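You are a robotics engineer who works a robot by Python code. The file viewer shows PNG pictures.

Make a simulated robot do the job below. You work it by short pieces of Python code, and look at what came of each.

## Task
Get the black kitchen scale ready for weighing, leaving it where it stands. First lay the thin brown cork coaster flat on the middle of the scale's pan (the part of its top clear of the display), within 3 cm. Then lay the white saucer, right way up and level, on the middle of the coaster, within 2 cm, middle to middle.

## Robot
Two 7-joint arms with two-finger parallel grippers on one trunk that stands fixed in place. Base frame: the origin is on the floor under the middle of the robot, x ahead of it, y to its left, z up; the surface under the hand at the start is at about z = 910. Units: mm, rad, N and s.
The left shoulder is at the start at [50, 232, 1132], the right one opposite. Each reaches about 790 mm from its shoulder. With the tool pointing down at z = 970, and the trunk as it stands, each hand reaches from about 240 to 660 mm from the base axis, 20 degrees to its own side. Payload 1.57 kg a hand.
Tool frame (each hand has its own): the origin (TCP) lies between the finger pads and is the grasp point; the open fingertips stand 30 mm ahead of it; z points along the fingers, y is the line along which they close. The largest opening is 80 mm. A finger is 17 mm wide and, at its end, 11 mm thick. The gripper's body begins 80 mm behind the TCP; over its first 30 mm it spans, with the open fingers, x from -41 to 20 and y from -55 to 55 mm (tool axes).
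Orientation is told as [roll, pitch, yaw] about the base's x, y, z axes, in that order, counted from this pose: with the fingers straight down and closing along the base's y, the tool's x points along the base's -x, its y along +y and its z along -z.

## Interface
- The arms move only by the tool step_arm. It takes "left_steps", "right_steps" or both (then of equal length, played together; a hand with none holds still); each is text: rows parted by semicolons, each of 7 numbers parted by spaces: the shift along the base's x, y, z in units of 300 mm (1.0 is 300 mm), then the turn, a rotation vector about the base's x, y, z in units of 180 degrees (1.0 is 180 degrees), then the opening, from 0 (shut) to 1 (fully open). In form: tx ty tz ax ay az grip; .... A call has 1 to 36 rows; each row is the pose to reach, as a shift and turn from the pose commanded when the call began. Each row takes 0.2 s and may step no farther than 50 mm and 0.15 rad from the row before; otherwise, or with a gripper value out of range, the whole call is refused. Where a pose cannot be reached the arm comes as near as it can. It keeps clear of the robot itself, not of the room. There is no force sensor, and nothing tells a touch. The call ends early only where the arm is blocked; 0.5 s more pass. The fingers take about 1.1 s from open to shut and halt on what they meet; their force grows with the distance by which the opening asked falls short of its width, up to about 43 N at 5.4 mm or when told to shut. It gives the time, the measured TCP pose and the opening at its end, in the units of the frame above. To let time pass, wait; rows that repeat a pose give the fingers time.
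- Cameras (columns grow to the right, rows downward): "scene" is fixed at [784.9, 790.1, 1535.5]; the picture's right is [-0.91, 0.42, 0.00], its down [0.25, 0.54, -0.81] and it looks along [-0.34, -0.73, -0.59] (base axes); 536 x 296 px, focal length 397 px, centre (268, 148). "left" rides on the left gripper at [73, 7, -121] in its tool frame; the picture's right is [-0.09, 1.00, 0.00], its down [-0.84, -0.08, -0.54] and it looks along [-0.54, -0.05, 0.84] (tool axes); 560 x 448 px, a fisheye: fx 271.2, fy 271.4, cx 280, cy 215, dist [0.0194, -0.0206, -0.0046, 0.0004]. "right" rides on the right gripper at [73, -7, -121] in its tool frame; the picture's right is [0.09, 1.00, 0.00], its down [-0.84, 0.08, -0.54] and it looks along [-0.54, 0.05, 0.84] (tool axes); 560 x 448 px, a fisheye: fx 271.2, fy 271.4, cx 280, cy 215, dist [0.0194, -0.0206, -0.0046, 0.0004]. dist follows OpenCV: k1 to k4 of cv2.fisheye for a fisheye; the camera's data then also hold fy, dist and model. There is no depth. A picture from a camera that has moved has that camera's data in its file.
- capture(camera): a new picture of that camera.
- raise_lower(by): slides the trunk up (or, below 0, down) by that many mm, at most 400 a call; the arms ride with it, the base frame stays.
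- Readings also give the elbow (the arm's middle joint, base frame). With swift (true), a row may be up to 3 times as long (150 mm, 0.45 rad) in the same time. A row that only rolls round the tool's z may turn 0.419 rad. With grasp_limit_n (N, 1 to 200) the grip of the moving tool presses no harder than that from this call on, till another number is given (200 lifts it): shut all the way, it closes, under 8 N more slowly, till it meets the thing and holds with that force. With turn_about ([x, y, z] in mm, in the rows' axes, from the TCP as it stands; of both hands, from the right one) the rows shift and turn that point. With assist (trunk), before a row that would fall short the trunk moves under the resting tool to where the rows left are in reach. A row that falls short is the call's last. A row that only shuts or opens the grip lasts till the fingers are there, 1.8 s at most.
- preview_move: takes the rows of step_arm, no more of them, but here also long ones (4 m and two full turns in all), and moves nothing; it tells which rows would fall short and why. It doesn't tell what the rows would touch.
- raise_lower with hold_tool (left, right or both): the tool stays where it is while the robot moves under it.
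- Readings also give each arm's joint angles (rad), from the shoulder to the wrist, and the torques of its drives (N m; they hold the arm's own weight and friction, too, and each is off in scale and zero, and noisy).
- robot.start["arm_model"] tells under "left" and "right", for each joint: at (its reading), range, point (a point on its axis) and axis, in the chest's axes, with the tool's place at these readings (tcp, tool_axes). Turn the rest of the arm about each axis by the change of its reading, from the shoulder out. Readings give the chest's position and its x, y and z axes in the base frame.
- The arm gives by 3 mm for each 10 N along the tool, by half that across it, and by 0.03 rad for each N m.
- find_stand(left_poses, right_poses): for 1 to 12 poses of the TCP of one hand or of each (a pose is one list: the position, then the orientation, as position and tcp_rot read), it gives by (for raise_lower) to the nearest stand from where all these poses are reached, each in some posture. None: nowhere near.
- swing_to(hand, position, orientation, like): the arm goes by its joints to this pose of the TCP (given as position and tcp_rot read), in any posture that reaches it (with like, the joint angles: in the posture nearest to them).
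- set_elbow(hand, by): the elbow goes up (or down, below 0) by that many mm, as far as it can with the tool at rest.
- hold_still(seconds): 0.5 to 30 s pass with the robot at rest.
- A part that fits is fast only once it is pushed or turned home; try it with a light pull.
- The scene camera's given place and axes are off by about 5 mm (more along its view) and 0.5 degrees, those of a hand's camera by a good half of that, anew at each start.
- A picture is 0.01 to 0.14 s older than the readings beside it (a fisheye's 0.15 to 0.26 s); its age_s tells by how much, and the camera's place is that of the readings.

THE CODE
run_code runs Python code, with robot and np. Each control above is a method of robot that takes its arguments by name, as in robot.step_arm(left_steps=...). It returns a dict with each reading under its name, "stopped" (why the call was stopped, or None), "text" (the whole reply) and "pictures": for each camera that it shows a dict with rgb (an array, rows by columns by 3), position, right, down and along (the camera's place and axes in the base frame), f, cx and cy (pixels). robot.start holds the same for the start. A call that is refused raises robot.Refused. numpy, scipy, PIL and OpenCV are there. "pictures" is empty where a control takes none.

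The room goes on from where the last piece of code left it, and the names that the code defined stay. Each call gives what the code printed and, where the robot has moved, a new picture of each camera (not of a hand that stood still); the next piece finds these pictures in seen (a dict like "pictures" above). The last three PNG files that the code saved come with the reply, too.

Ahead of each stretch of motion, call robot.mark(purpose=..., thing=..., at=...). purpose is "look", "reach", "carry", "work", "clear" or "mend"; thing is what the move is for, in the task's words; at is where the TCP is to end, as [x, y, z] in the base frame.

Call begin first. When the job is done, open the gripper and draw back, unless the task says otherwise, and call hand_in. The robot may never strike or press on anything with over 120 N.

Request:
begin()

```text
The code runs in /workdir/runs/start0.
clock: 0.0
left_position: [428.9, 343.3, 1120.4]
left_tcp_rot: [0.0, -0.001, -0.001]
left_finger_gap: 80.0
left_joint angles: [-0.487, 2.313, 0.653, 1.552, 2.21, -1.606, 0.408]
left_joint torques: [8.7, 5.73, 3.48, -3.39, 0.06, -0.08, 0.1]
left_elbow: [161.0, 444.3, 1306.9]
right_position: [410.2, -9.1, 1121.5]
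right_tcp_rot: [0.0, 0.0, 0.001]
right_finger_gap: 79.9
right_joint angles: [1.854, 0.157, -1.257, 1.4, -1.337, 1.96, -1.806]
right_joint torques: [13.81, 1.28, 4.75, -1.82, -0.06, 0.07, 0.0]
right_elbow: [333.3, -258.5, 1218.1]
trunk travel left (down, up): [-300.0, 143.0]
chest position: [-0.1, 0.4, 1130.9]
chest axes: [[1.0, 0.0, 0.0], [0.0, 1.0, 0.0], [0.0, 0.0, 1.0]]
at 0 s; pictures: scene, right, left
```

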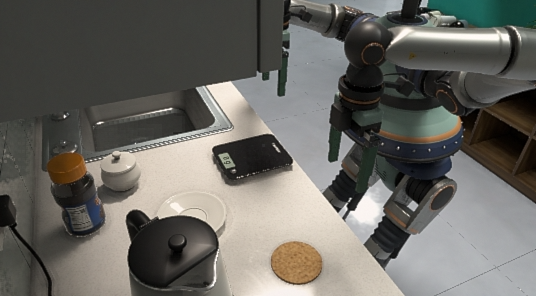

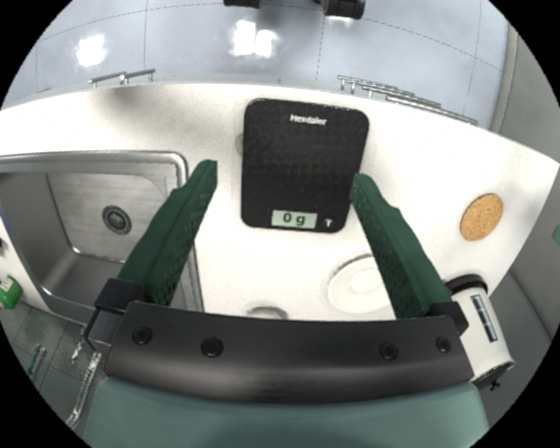

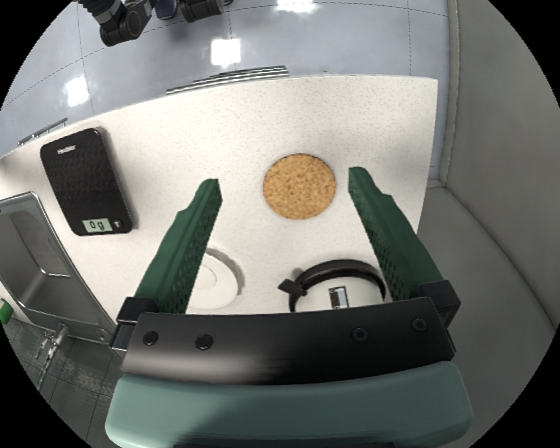

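```python
import numpy as np, cv2
from PIL import Image
s=robot.start
for k,v in s.items():
    if k not in('pictures',): print(k, v)
for c,p in s['pictures'].items():
    print(c,{k:v for k,v in p.items() if k!='rgb'})
    im=Image.fromarray(p['rgb']); im=im.resize((im.width*3,im.height*3),Image.LANCZOS); im.save(f'{c}0.png')
```

```text
stopped None
text clock: 0.0
left_position: [428.9, 343.3, 1120.4]
left_tcp_rot: [0.0, -0.001, -0.001]
left_finger_gap: 80.0
left_joint angles: [-0.487, 2.313, 0.653, 1.552, 2.21, -1.606, 0.408]
left_joint torques: [8.7, 5.73, 3.48, -3.39, 0.06, -0.08, 0.1]
left_elbow: [161.0, 444.3, 1306.9]
right_position: [410.2, -9.1, 1121.5]
right_tcp_rot: [0.0, 0.0, 0.001]
right_finger_gap: 79.9
right_joint angles: [1.854, 0.157, -1.257, 1.4, -1.337, 1.96, -1.806]
right_joint torques: [13.81, 1.28, 4.75, -1.82, -0.06, 0.07, 0.0]
right_elbow: [333.3, -258.5, 1218.1]
trunk travel left (down, up): [-300.0, 143.0]
chest position: [-0.1, 0.4, 1130.9]
chest axes: [[1.0, 0.0, 0.0], [0.0, 1.0, 0.0], [0.0, 0.0, 1.0]]
clock 0.0
left_position [428.9, 343.3, 1120.4]
left_tcp_rot [0.0, -0.001, -0.001]
left_finger_gap 80.0
left_joint angles [-0.487, 2.313, 0.653, 1.552, 2.21, -1.606, 0.408]
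left_joint torques [8.7, 5.73, 3.48, -3.39, 0.06, -0.08, 0.1]
left_elbow [161.0, 444.3, 1306.9]
right_position [410.2, -9.1, 1121.5]
right_tcp_rot [0.0, 0.0, 0.001]
right_finger_gap 79.9
right_joint angles [1.854, 0.157, -1.257, 1.4, -1.337, 1.96, -1.806]
right_joint torques [13.81, 1.28, 4.75, -1.82, -0.06, 0.07, 0.0]
right_elbow [333.3, -258.5, 1218.1]
trunk travel left (down, up) [-300.0, 143.0]
chest position [-0.1, 0.4, 1130.9]
chest axes [[1.0, 0.0, 0.0], [0.0, 1.0, 0.0], [0.0, 0.0, 1.0]]
arm_model {'left': {'at': [-0.48764, 2.31221, 0.65275, 1.55177, 2.20959, -1.60535, 0.40823], 'range': [[-1.15192, 2.96706], [-0.40143, 2.56563], [-2.56563, 2.56563], [0.03491, 2.51327], [-2.86234, 2.86234], [-2.00713, 2.00713], [-3.00197, 3.00197]], 'point': [[50.0, 167.7, 0.0], [50.0, 232.1, 0.0], [78.0, 297.2, 52.7], [161.4, 441.1, 176.2], [251.1, 419.9, 191.3], [428.9, 343.1, 198.0], [428.9, 343.1, 143.0]], 'axis': [[0.0, -1.0, 0.0], [0.8835, 0.0, -0.4685], [-0.3164, -0.7375, -0.5966], [0.262, 0.5365, -0.8022], [-0.9176, 0.396, -0.0348], [-0.3963, -0.9181, -0.0003], [-0.0005, -0.0002, 1.0]], 'slides': [False, False, False, False, False, False, False], 'tcp': [429.0, 343.2, -12.0], 'tool_axes': [[-1.0, -0.0008, -0.0005], [-0.0008, 1.0, 0.0002], [0.0005, 0.0002, -1.0]]}, 'right': {'at': [1.85424, 0.15673, -1.25734, 1.39993, -1.3364, 1.96018, -1.80729], 'range': [[-1.15192, 2.96706], [-0.40143, 2.56563], [-2.56563, 2.56563], [0.03491, 2.51327], [-2.86234, 2.86234], [-2.00713, 2.00713], [-3.00197, 3.00197]], 'point': [[50.0, -167.7, 0.0], [50.0, -232.1, 0.0], [133.8, -245.9, 24.4], [330.4, -259.3, 88.1], [368.7, -183.5, 127.0], [410.7, -9.2, 200.6], [410.7, -9.2, 145.6]], 'axis': [[0.0, -1.0, 0.0], [0.2797, 0.0, -0.9601], [0.9483, -0.1561, 0.2763], [-0.3123, -0.3046, 0.8998], [0.2167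, 0.8994, 0.3797], [-0.9722, 0.2342, 0.0001], [-0.0001, 0.0, -1.0]], 'slides': [False, False, False, False, False, False, False], 'tcp': [410.6, -9.2, -9.4], 'tool_axes': [[-1.0, -0.0001, 0.0001], [-0.0001, 1.0, 0.0], [-0.0001, 0.0, -1.0]]}}
scene {'position': array([ 784.9,  790.1, 1535.5]), 'right': array([-0.908 ,  0.4189,  0.    ]), 'down': array([ 0.248 ,  0.5375, -0.806 ]), 'along': array([-0.3376, -0.7319, -0.5919]), 'f': 397.2, 'cx': 268.0, 'cy': 148.0, 'age_s': 0.034}
right {'position': array([ 336.5,  -15.7, 1243.7]), 'right': array([-0.0921,  0.9957, -0.0014]), 'down': array([0.8364, 0.0781, 0.5425]), 'along': array([ 0.5402,  0.0487, -0.8401]), 'f': 271.2, 'cx': 280.0, 'cy': 215.0, 'fy': 271.4, 'dist': array([ 0.0194, -0.0206, -0.0046,  0.0004]), 'model': 'fisheye', 'age_s': 0.238}
left {'position': array([ 355. ,  350.6, 1242.2]), 'right': array([9.160e-02, 9.958e-01, 9.000e-04]), 'down': array([ 0.8361, -0.0774,  0.5431]), 'along': array([ 0.5408, -0.049 , -0.8396]), 'f': 271.2, 'cx': 280.0, 'cy': 215.0, 'fy': 271.4, 'dist': array([ 0.0194, -0.0206, -0.0046,  0.0004]), 'model': 'fisheye', 'age_s': 0.191}
at 0 s; pictures: scene0.png, right0.png, left0.png
```

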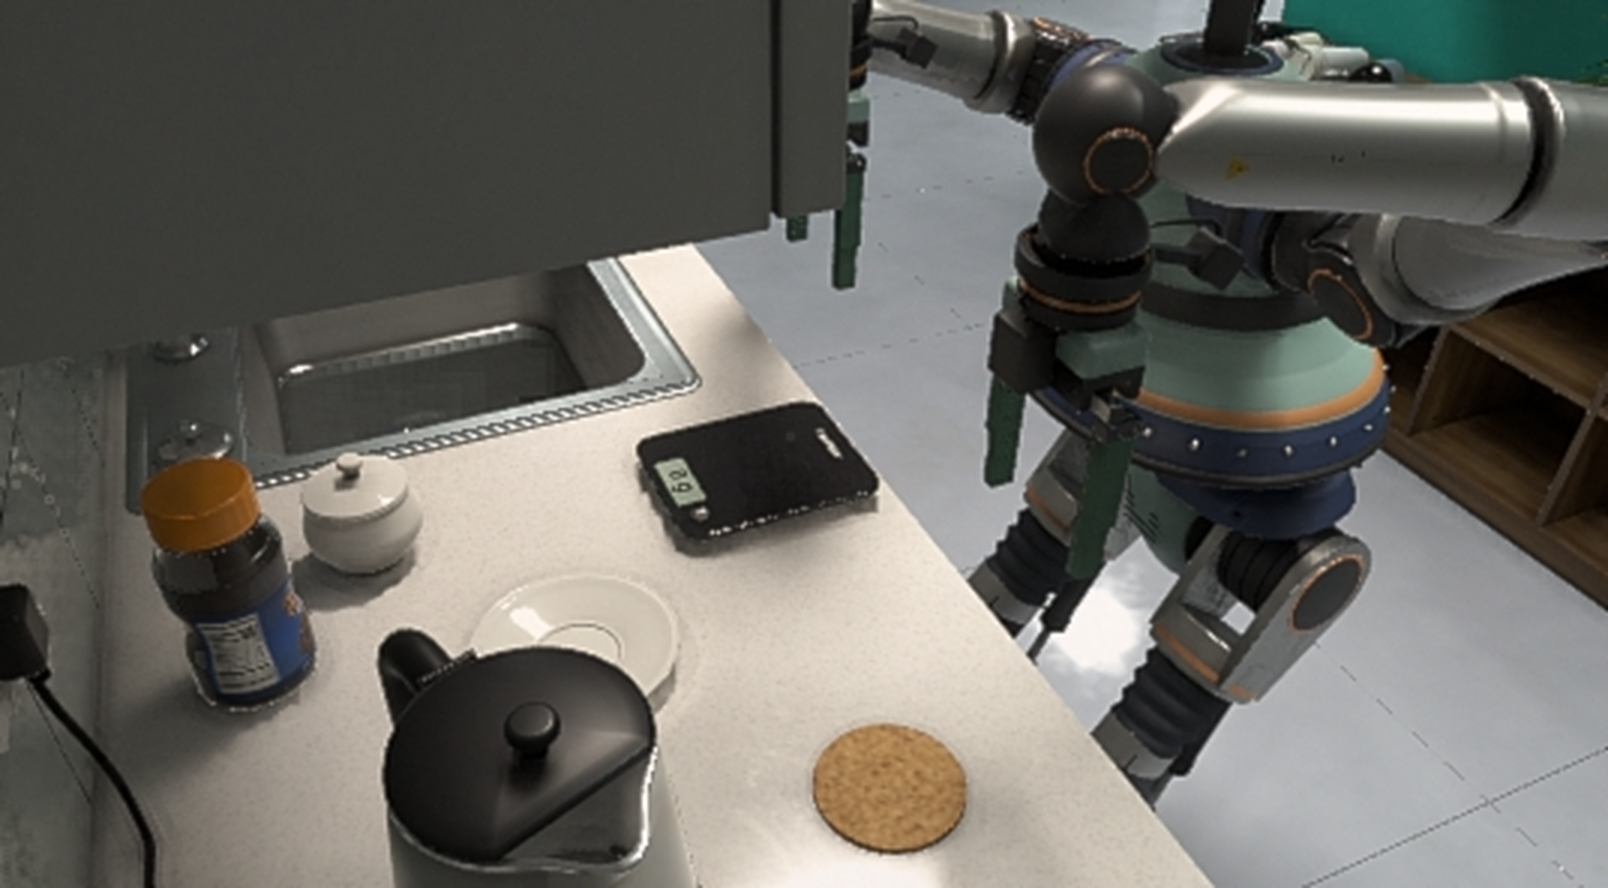

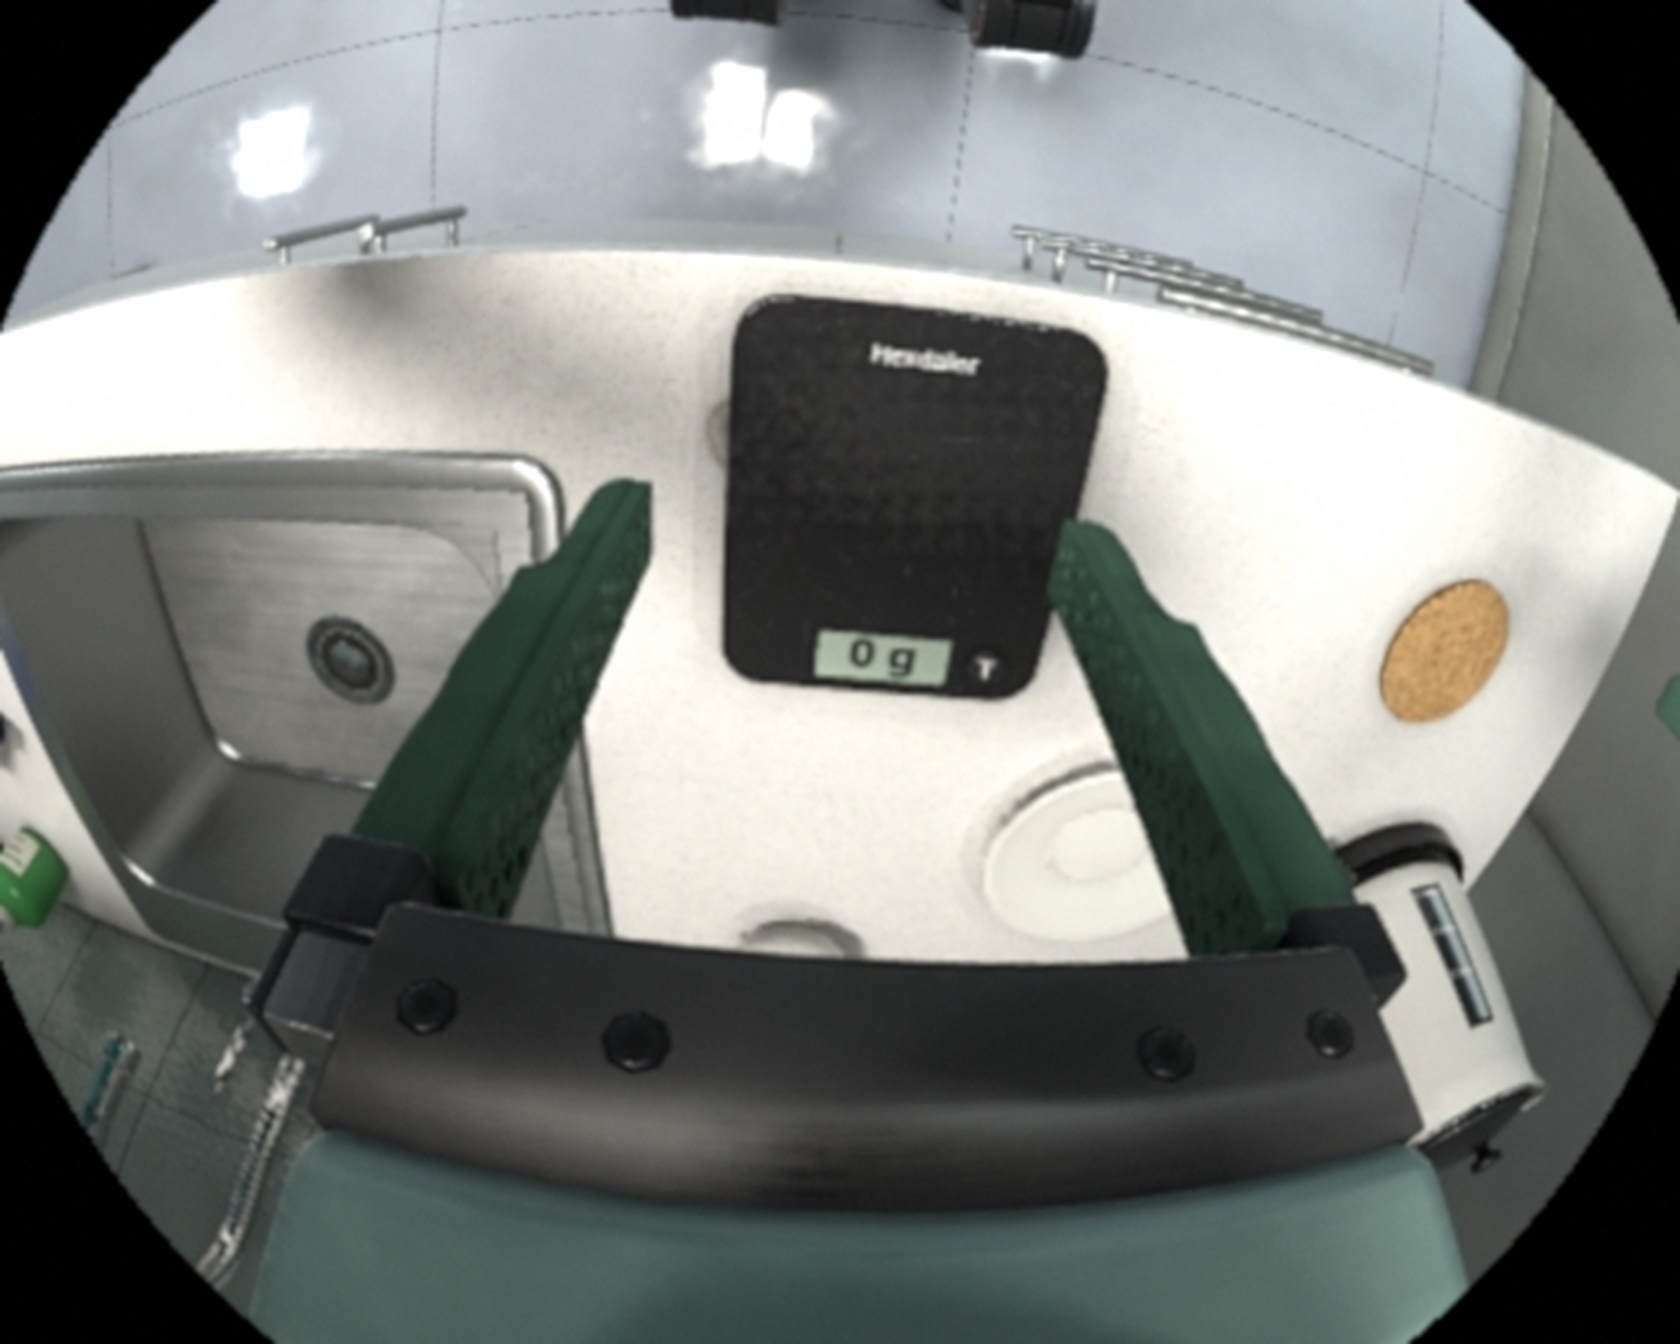

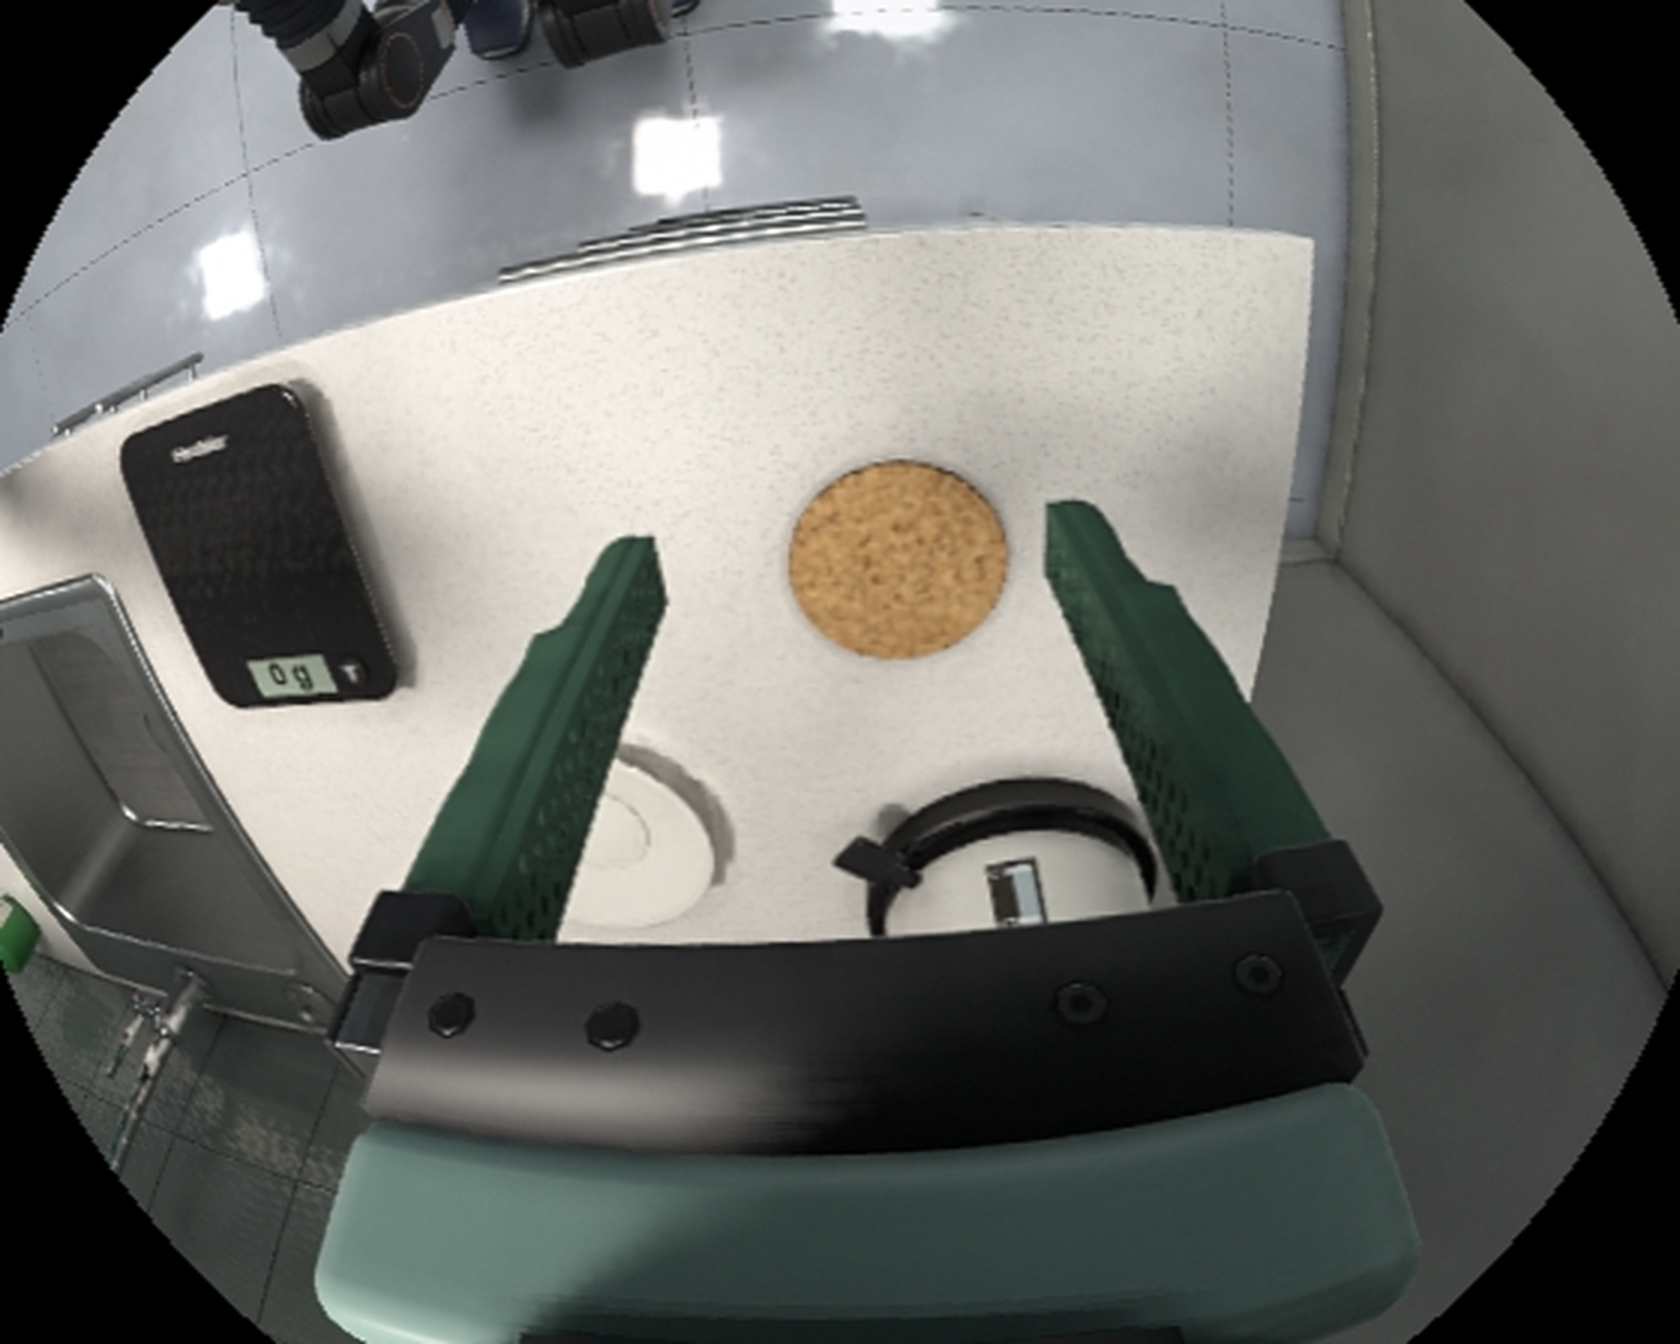

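```python
def ray(p,u,v):
    u=np.atleast_1d(np.array(u,float)); v=np.atleast_1d(np.array(v,float))
    if p.get('model')=='fisheye':
        x=(u-p['cx'])/p['f']; y=(v-p['cy'])/p['fy']
        td=np.hypot(x,y); k=p['dist']; t=td.copy()
        for _ in range(20):
            f=t*(1+k[0]*t**2+k[1]*t**4+k[2]*t**6+k[3]*t**8)-td
            df=1+3*k[0]*t**2+5*k[1]*t**4+7*k[2]*t**6+9*k[3]*t**8
            t=t-f/df
        sc=np.sin(t)/np.maximum(td,1e-9)
        d=np.stack([x*sc,y*sc,np.cos(t)],1)
    else:
        d=np.stack([(u-p['cx'])/p['f'],(v-p['cy'])/p['f'],np.ones_like(u)],1)
        d/=np.linalg.norm(d,axis=1,keepdims=True)
    R=np.stack([p['right'],p['down'],p['along']],1)
    return d@R.T
def onz(p,u,v,z):
    d=ray(p,u,v); t=(z-p['position'][2])/d[:,2]
    return p['position']+d*t[:,None]
def proj(p,P):
    P=np.atleast_2d(np.array(P,float))
    R=np.stack([p['right'],p['down'],p['along']],1)
    c=(P-p['position'])@R
    if p.get('model')=='fisheye':
        r=np.hypot(c[:,0],c[:,1]); t=np.arctan2(r,c[:,2]); k=p['dist']
        td=t*(1+k[0]*t**2+k[1]*t**4+k[2]*t**6+k[3]*t**8)
        sc=td/np.maximum(r,1e-9)
        return np.stack([p['cx']+p['f']*c[:,0]*sc,p['cy']+p['fy']*c[:,1]*sc],1)
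    return np.stack([p['cx']+p['f']*c[:,0]/c[:,2],p['cy']+p['f']*c[:,1]/c[:,2]],1)
def tri(obs):
    A=np.zeros((3,3)); b=np.zeros(3); L=[]
    for p,u,v in obs:
        d=ray(p,u,v)[0]; M=np.eye(3)-np.outer(d,d); A+=M; b+=M@p['position']; L.append((M,p['position']))
    X=np.linalg.solve(A,b)
    return X,[round(float(np.linalg.norm(M@(X-o))),1) for M,o in L]
def avg(cam,n=6):
    ps=[robot.capture(camera=cam)['pictures'][cam] for _ in range(n)]
    p=dict(ps[-1]); p['rgb']=np.mean([q['rgb'].astype(float) for q in ps],0).round().astype(np.uint8); return p
def ortho(p,z,x0,x1,y0,y1,res=1.0):
    # image: up = +x , left = +y
    xs=np.arange(x1,x0,-res); ys=np.arange(y1,y0,-res)
    X,Y=np.meshgrid(xs,ys,indexing='ij')
    uv=proj(p,np.stack([X.ravel(),Y.ravel(),np.full(X.size,z)],1))
    mx=uv[:,0].reshape(X.shape).astype(np.float32); my=uv[:,1].reshape(X.shape).astype(np.float32)
    return cv2.remap(p['rgb'],mx,my,cv2.INTER_CUBIC)
def grid(im,x0,x1,y0,y1,res,step=50):
    im=im.copy()
    for x in range(int(np.ceil(x0/step)*step),int(x1),step):
        r=int((x1-x)/res); cv2.line(im,(0,r),(im.shape[1],r),(0,120,255),1); cv2.putText(im,f'x{x}',(2,r-2),0,0.45,(255,0,0),1)
    for y in range(int(np.ceil(y0/step)*step),int(y1),step):
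        c=int((y1-y)/res); cv2.line(im,(c,0),(c,im.shape[0]),(0,120,255),1); cv2.putText(im,f'y{y}',(c+2,12),0,0.45,(255,0,0),1)
    return im
P0={c:avg(c) for c in('scene','left','right')}
for c in P0:
    print(c,P0[c]['position'])
    im=ortho(P0[c],910,200,900,-200,650,0.7); Image.fromarray(grid(im,200,900,-200,650,0.7)).save(f'o_{c}.png')
def T(a): return (a+0.5)/3-0.5
print('coaster',tri([(P0['scene'],T(890),T(787)),(P0['left'],T(898),T(559)),(P0['right'],T(1446),T(651))]))
print('T',tri([(P0['scene'],T(700),T(514)),(P0['left'],T(352),T(672)),(P0['right'],T(987),T(666))]))
print('logo',tri([(P0['scene'],T(829),T(446)),(P0['left'],T(201),T(448)),(P0['right'],T(926),T(359))]))
```

```text
scene [ 784.9  790.1 1535.5]
left [ 355.   350.6 1242.2]
right [ 336.5  -15.7 1243.7]
coaster (array([526.54931205, 367.00179934, 904.39285407]), [4.5, 5.4, 5.9])
T (array([549.62190795,  73.5326446 , 922.12924024]), [5.2, 6.2, 1.5])
logo (array([409.66379565,  24.00618548, 915.90303557]), [6.4, 7.9, 3.2])
at 0 s; pictures: o_scene.png, o_left.png, o_right.png
```

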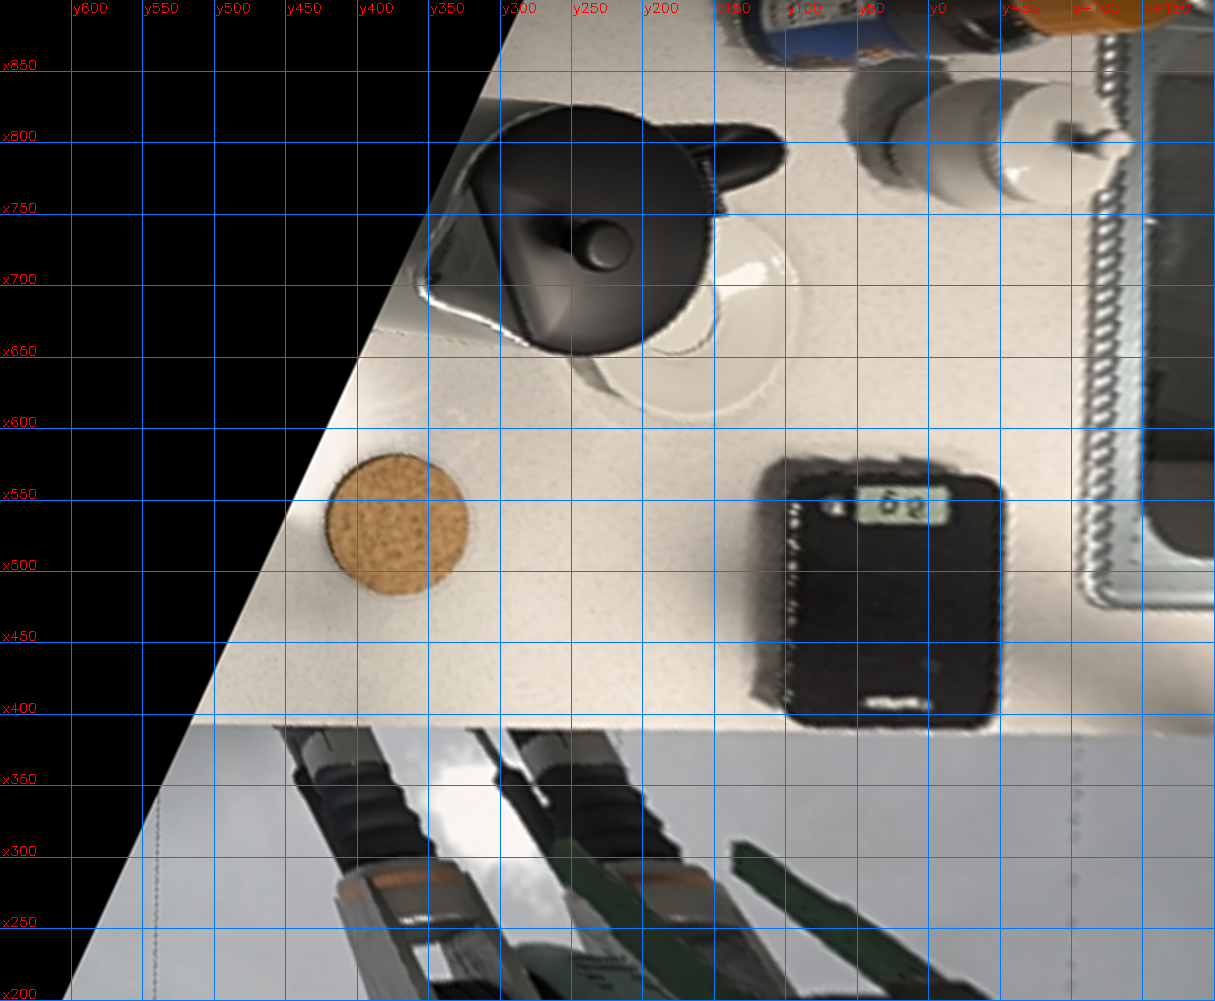

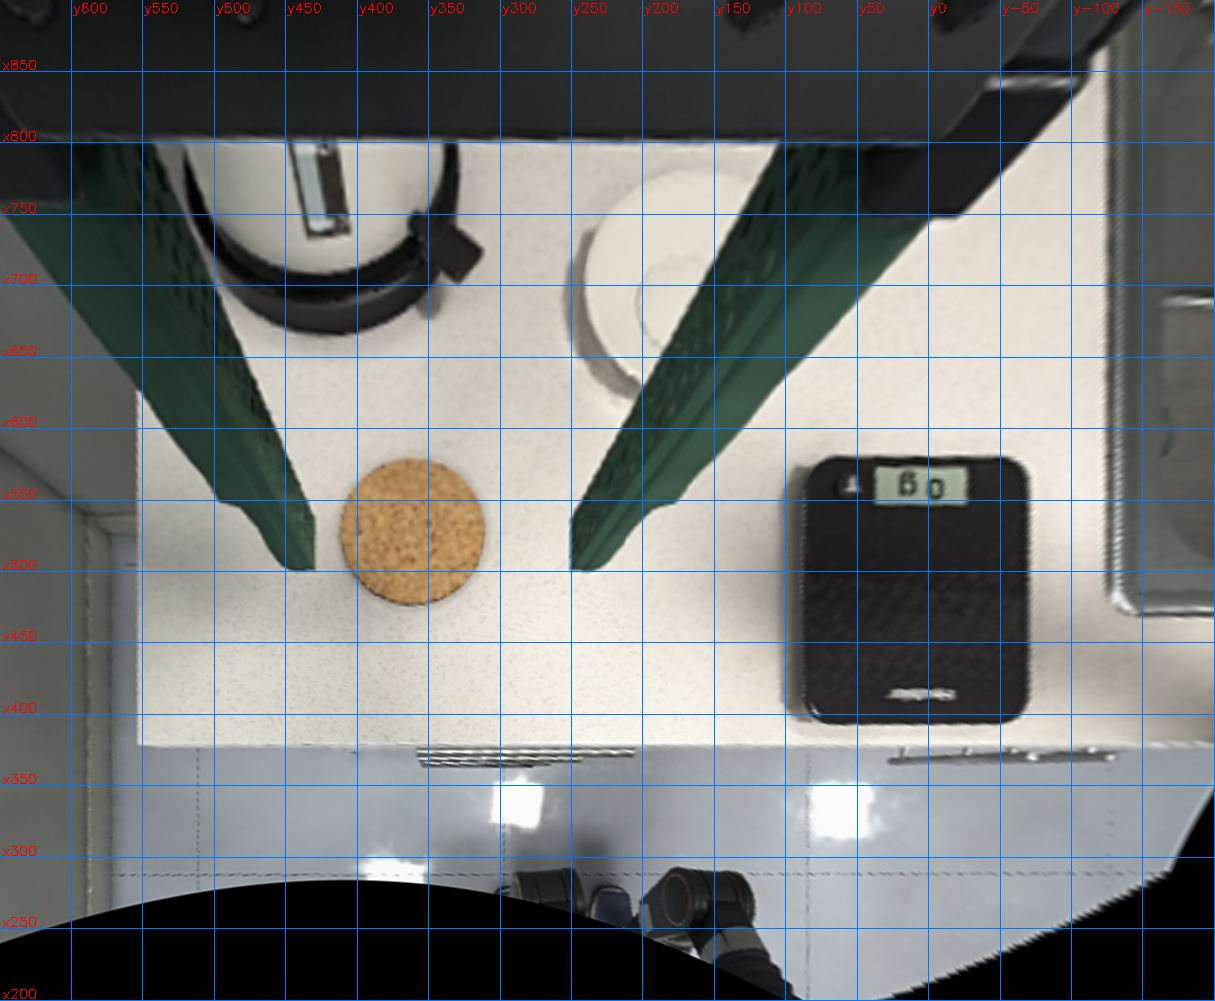

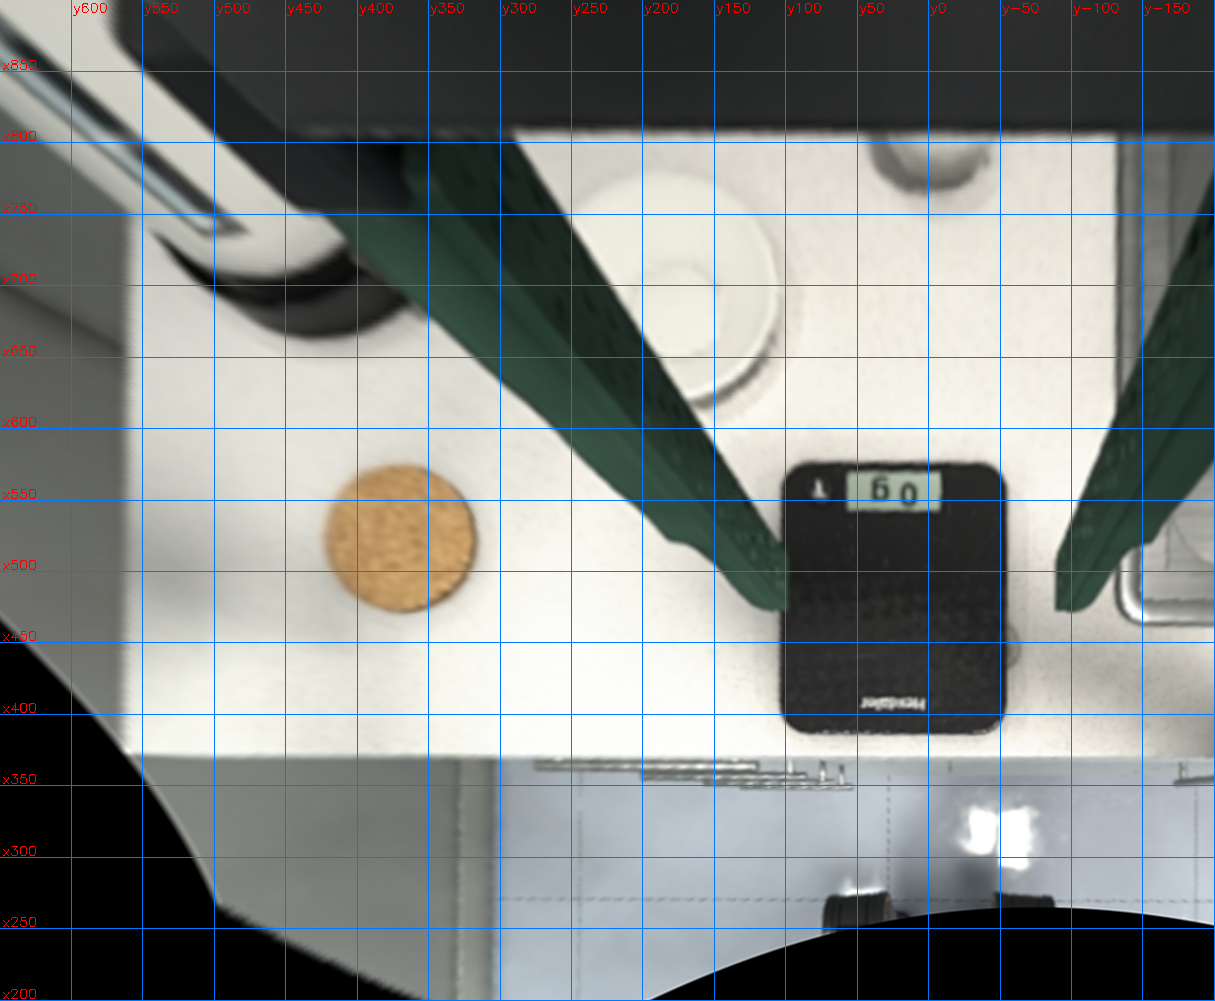

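```python
P0={c:avg(c,12) for c in('scene','left','right')}
def crop(p,u0,v0,u1,v1,k,name,gain=None):
    a=p['rgb'][v0:v1,u0:u1].astype(float)
    if gain: a=(a-gain[0])*255/(gain[1]-gain[0])
    im=cv2.resize(np.clip(a,0,255).astype(np.uint8),None,fx=k,fy=k,interpolation=cv2.INTER_CUBIC)
    for u in range((u0//10+1)*10,u1,10):
        c=int((u-u0+.5)*k); cv2.line(im,(c,0),(c,6),(255,0,0),1); cv2.putText(im,str(u),(c-12,18),0,0.4,(255,0,0),1)
    for v in range((v0//10+1)*10,v1,10):
        r=int((v-v0+.5)*k); cv2.line(im,(0,r),(6,r),(255,0,0),1); cv2.putText(im,str(v),(8,r+4),0,0.4,(255,0,0),1)
    Image.fromarray(im).save(name); return im
crop(P0['scene'],140,120,340,296,7,'a.png')
crop(P0['right'],220,80,420,330,5,'b.png')
crop(P0['left'],20,110,360,330,4,'c.png');
```

```text
at 0 s; pictures: a.png, b.png, c.png
```

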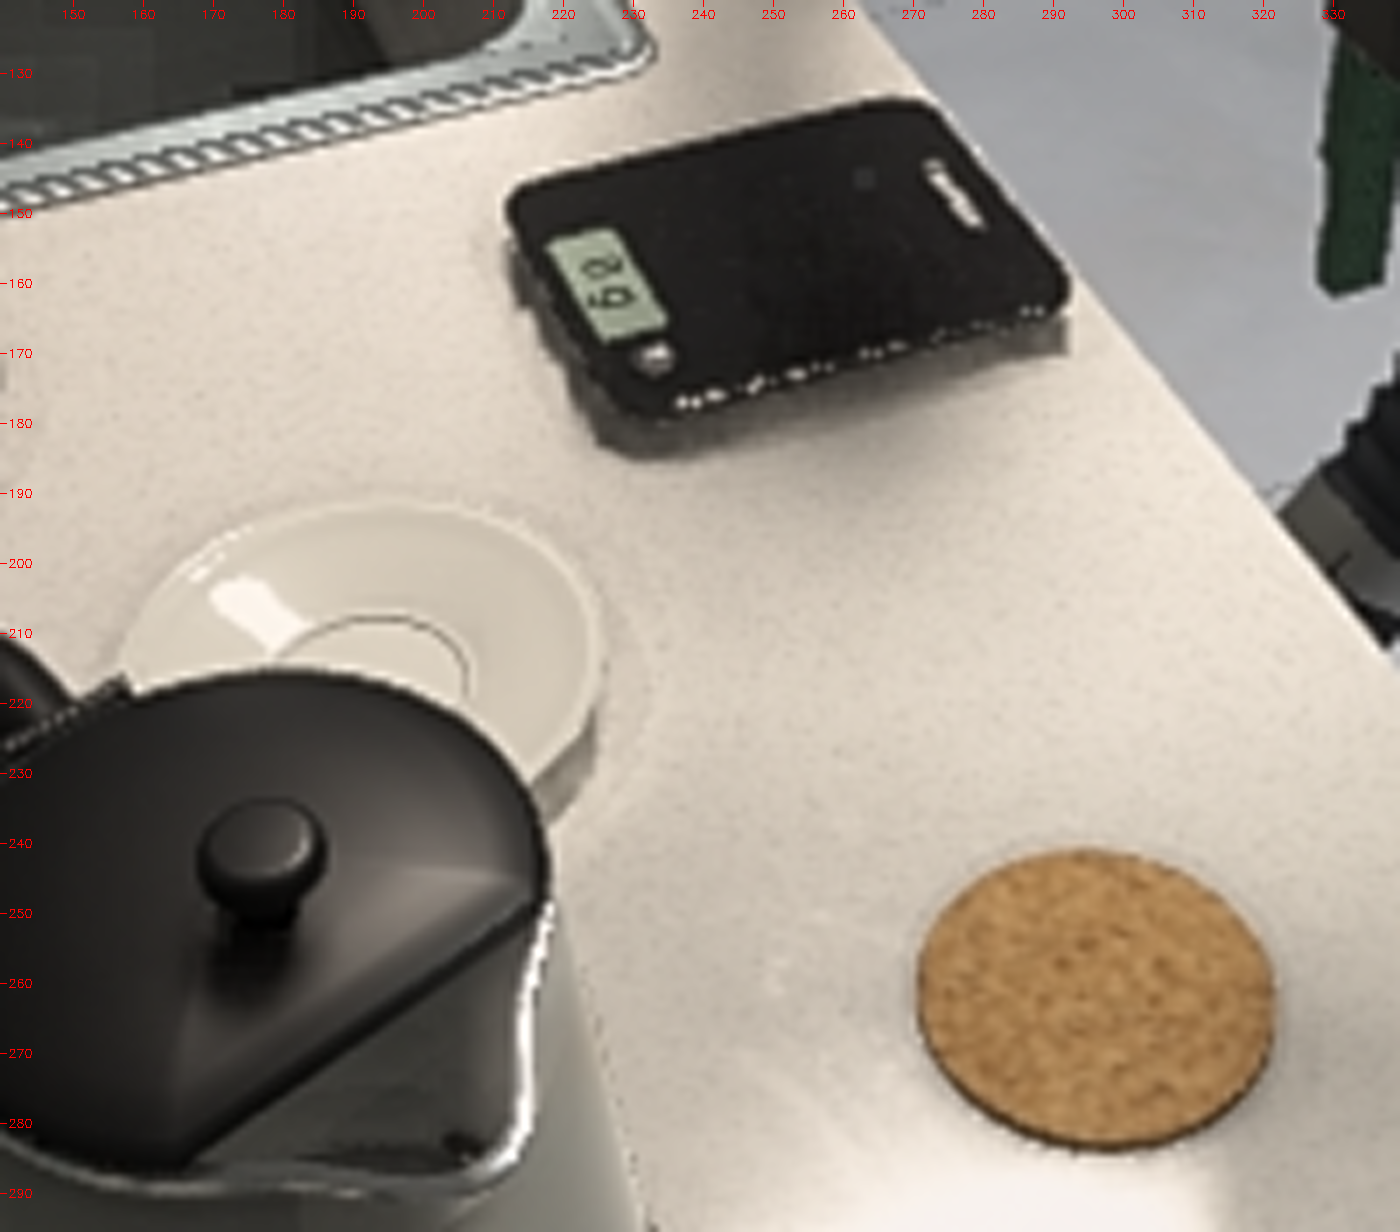

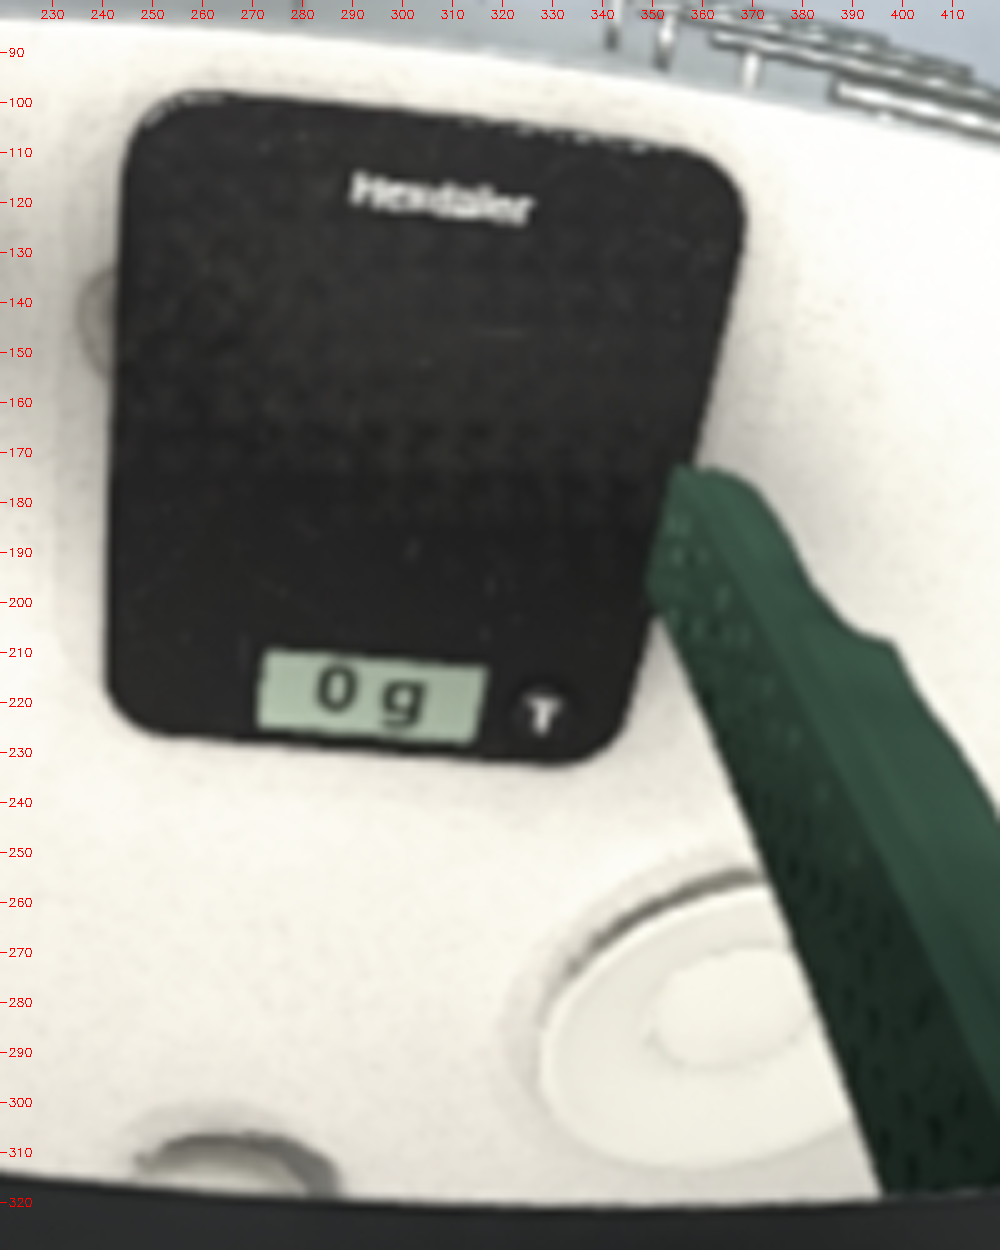

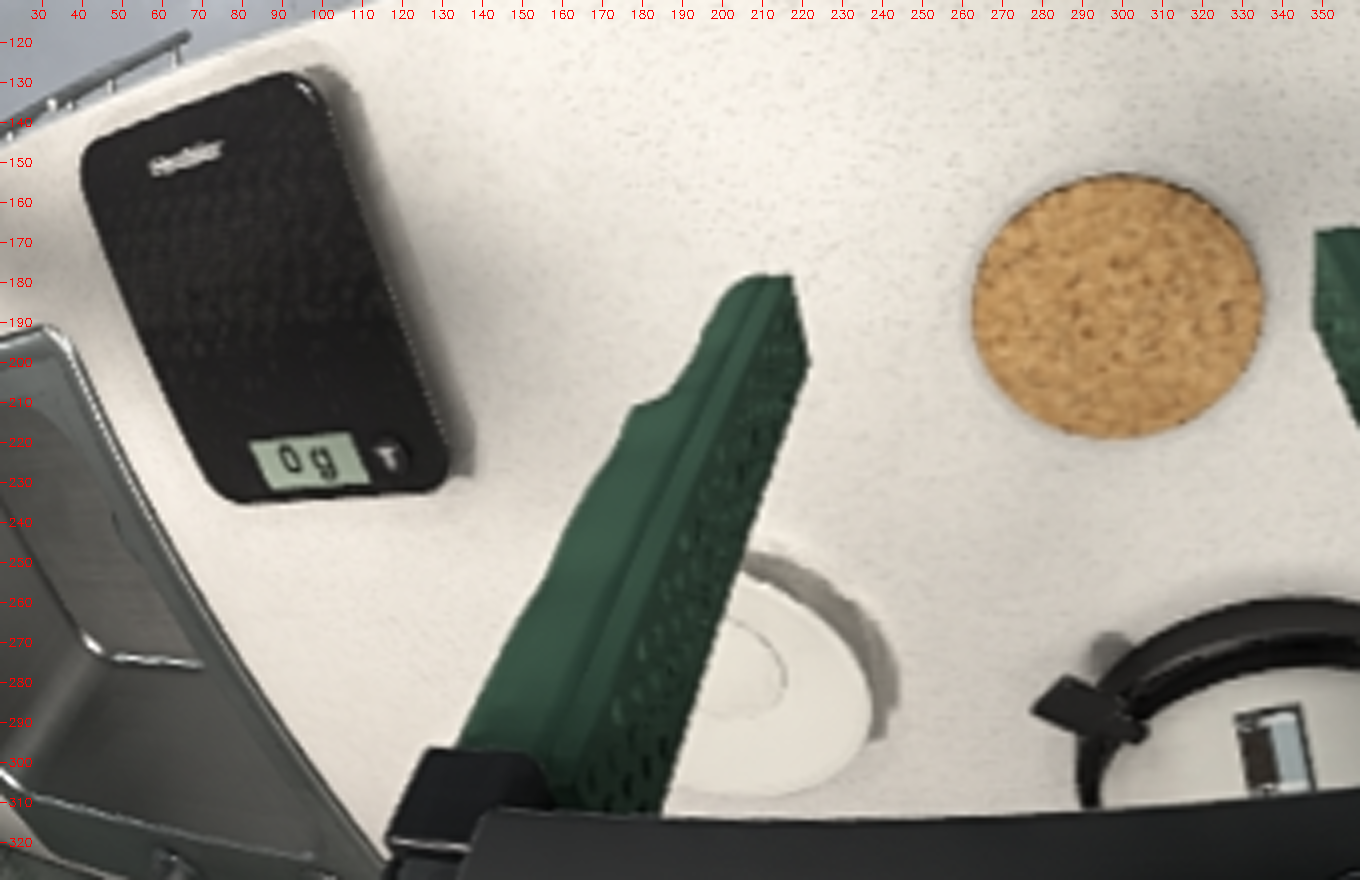

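```python
from scipy.optimize import least_squares
from scipy.spatial.transform import Rotation as Rot
from scipy.ndimage import map_coordinates
R0=np.diag([-1.,1,-1])
def Rtool(rpy): return Rot.from_euler('xyz',rpy).as_matrix()@R0
def C(pts,u0,v0,k): 
    a=np.array(pts,float).reshape(-1,2); return np.stack([u0+a[:,0]/k-.5,v0+a[:,1]/k-.5],1)
for h in('left','right'):
    Rt=Rtool(s[h+'_tcp_rot']); t=np.array(s[h+'_position'])
    pts=np.array([[8.5,-40,30],[-8.5,-40,30],[8.5,40,30],[-8.5,40,30]])
    print(h,proj(P0[h],pts@Rt.T+t).round(1), ((P0[h]['position']-t)@Rt).round(1))
def edge_refine(p,uv,nrm,w=3,chan=None):
    a=p['rgb'].astype(float)
    g=a.mean(2) if chan is None else a@np.array(chan,float)
    out=[]
    ts=np.arange(-w,w+.01,.1)
    for q,n in zip(uv,nrm):
        pr=map_coordinates(g,[q[1]+ts*n[1],q[0]+ts*n[0]],order=3,mode='nearest')
        d=np.abs(np.gradient(pr)); i=d.argmax(); out.append(q+ts[i]*n)
    return np.array(out)
def curve_refine(p,P,w=3,chan=None):
    uv=proj(p,P); tg=np.gradient(uv,axis=0); tg/=np.linalg.norm(tg,axis=1,keepdims=True)
    return edge_refine(p,uv,np.stack([tg[:,1],-tg[:,0]],1),w,chan)
def circ(cx,cy,z,r,a0=0,a1=360,n=48):
    a=np.radians(np.linspace(a0,a1,n,endpoint=False)); return np.stack([cx+r*np.cos(a),cy+r*np.sin(a),np.full(n,z)],1)
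obs={}
obs['coaster']={'scene':curve_refine(P0['scene'],circ(533,372,910,49.5),3,[0,0,1]),'left':curve_refine(P0['left'],circ(527,361,910,51),3,[0,0,1]),'right':curve_refine(P0['right'],circ(523,369,910,52),3,[0,0,1])}
def line(x,y0,y1,z=910,n=20): return np.stack([np.full(n,x),np.linspace(y0,y1,n),np.full(n,z)],1)
obs['edge']={'scene':curve_refine(P0['scene'],np.r_[line(389,-180,-70,n=6),line(390,130,200,n=5),line(391,410,500,n=6)],3,[1,0,0]),
 'left':curve_refine(P0['left'],np.r_[line(379,50,190,n=8),line(378,380,540,n=10)],2,[1,0,0]),
 'right':curve_refine(P0['right'],np.r_[line(370,-160,30,n=10),line(370,290,500,n=8)],2,[1,0,0])}
obs['ledge']={'left':curve_refine(P0['left'],np.stack([np.linspace(385,600,12),np.full(12,554),np.full(12,910)],1),3,[1,0,0]),
 'right':curve_refine(P0['right'],np.stack([np.linspace(385,730,12),np.full(12,562),np.full(12,910)],1),3,[1,0,0])}
sc=(140,120,7); rc=(220,80,5); lc=(20,110,4)
obs['pts']={'scene':C([(545,241),(616,227),(668,329),(599,345),(654,357),(955,193)],*sc),
 'right':C([(258,726),(264,649),(488,667),(474,744),(543,714),(443,198)],*rc),
 'left':C([(268,490),(248,441),(351,432),(370,484),(388,459),(186,158)],*lc)}
obs['rim']={'scene':C([(122,650),(150,595),(200,550),(270,515),(340,499),(400,496),(470,507),(530,535),(580,585),(603,650),(593,710),(565,750),(530,780)],*sc),
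 'right':C([(765,885),(700,897),(640,925),(580,970),(548,1020),(538,1060),(555,1115),(600,1150),(680,1168),(760,1158),(845,1128)],*rc),
 'left':C([(738,572),(790,592),(835,632),(862,675),(871,720),(850,765),(800,790),(735,798),(668,788)],*lc)}
obs['well']={'scene':C([(275,660),(310,632),(380,617),(430,628),(460,655),(469,690)],*sc),
 'right':C([(785,950),(720,952),(670,985),(652,1030),(675,1060),(725,1070),(780,1052),(810,1025)],*rc),
 'left':C([(728,618),(765,640),(785,675),(778,705),(740,718),(697,713)],*lc)}
def adj(p,e):
    q=dict(p); R=np.stack([p['right'],p['down'],p['along']],1)
    q['position']=p['position']+R@e[:3]; R2=R@Rot.from_rotvec(e[3:]).as_matrix()
    q['right'],q['down'],q['along']=R2[:,0],R2[:,1],R2[:,2]; return q
names=['scene','left','right']
def res(x):
    r=[]; cam={c:adj(P0[c],x[6*i:6*i+6]) for i,c in enumerate(names)}
    r+=list(x[0:3]/np.array([3,3,6]))+list(x[3:6]/0.006)
    for i in(1,2): r+=list(x[6*i:6*i+3]/2)+list(x[6*i+3:6*i+6]/0.0035)
    zc,ex,es,ly,cx,cy,cr,sz,sx,sy,srz,sr,wz,wr=x[18:32]; pts=x[32:].reshape(-1,2)
    for c in names:
        p=cam[c]
        def mm(X): return np.linalg.norm(X-p['position'],axis=1)/p['f']*0.5
        X=onz(p,*obs['coaster'][c].T,zc+2); r+=list((np.hypot(X[:,0]-cx,X[:,1]-cy)-cr)/mm(X)/2)
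        X=onz(p,*obs['edge'][c].T,zc); r+=list((X[:,0]-ex-es*X[:,1])/mm(X)/1.5)
        if c in obs['ledge']:
            X=onz(p,*obs['ledge'][c].T,zc); r+=list((X[:,1]-ly+es*(X[:,0]-380))/mm(X)/3)
        r+=list((proj(p,np.c_[pts,np.full(len(pts),sz)])-obs['pts'][c]).ravel()/0.5)
        X=onz(p,*obs['rim'][c].T,srz); r+=list((np.hypot(X[:,0]-sx,X[:,1]-sy)-sr)/mm(X)/1.5)
        X=onz(p,*obs['well'][c].T,wz); r+=list((np.hypot(X[:,0]-sx,X[:,1]-sy)-wr)/mm(X)/1.5)
    r.append((zc-910)/5)
    return np.array(r)
x0=np.r_[np.zeros(18),910,378,0,555,527,365,50,925,680,180,928,75,915,30,onz(P0['right'],*obs['pts']['right'].T,925)[:,:2].ravel()]
so=least_squares(res,x0,x_scale='jac'); x=so.x
sd=np.sqrt(np.diag(np.linalg.inv(so.jac.T@so.jac)))
np.set_printoptions(suppress=True,precision=3,linewidth=160)
print('rms',np.sqrt(np.mean(so.fun**2)))
print(x[:18].reshape(3,6))
for n,v,d in zip('zc,ex,es,ly,cx,cy,cr,sz,sx,sy,srz,sr,wz,wr'.split(','),x[18:32],sd[18:32]): print(n,round(v,3),round(d,2))
print(x[32:].reshape(-1,2))
E={c:x[6*i:6*i+6] for i,c in enumerate(names)}
ims=[grid(ortho(adj(P0[c],E[c]),x[25],360,600,-80,130,0.4),360,600,-80,130,0.4,20) for c in names]
Image.fromarray(np.hstack(ims)).save('a.png')
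```

```text
left [[214.  176.4]
 [219.3 199.9]
 [342.8 165.5]
 [342.4 190. ]] [  73.8    7.2 -121.9]
right [[216.3 165. ]
 [216.8 189.5]
 [345.  175.9]
 [339.7 199.4]] [  73.7   -6.5 -122.2]
rms 0.653040283442487
[[-0.465 -5.572 -3.763  0.01   0.002 -0.016]
 [ 0.67  -1.39  -2.227  0.006 -0.005  0.   ]
 [-0.007  0.397  4.18  -0.001 -0.004 -0.001]]
zc 909.608 2.16
ex 373.306 1.58
es 0.003 0.0
ly 553.365 2.57
cx 522.627 1.69
cy 360.716 1.75
cr 51.188 0.3
sz 928.14 2.13
sx 677.865 2.18
sy 171.418 1.66
srz 928.748 2.11
sr 75.421 0.47
wz 914.231 2.19
wr 33.25 0.39
[[557.333 -10.238]
 [531.66   -9.696]
 [532.559  52.409]
 [558.1    51.831]
 [545.589  68.934]
 [405.901  21.534]]
at 0 s; pictures: a.png
```

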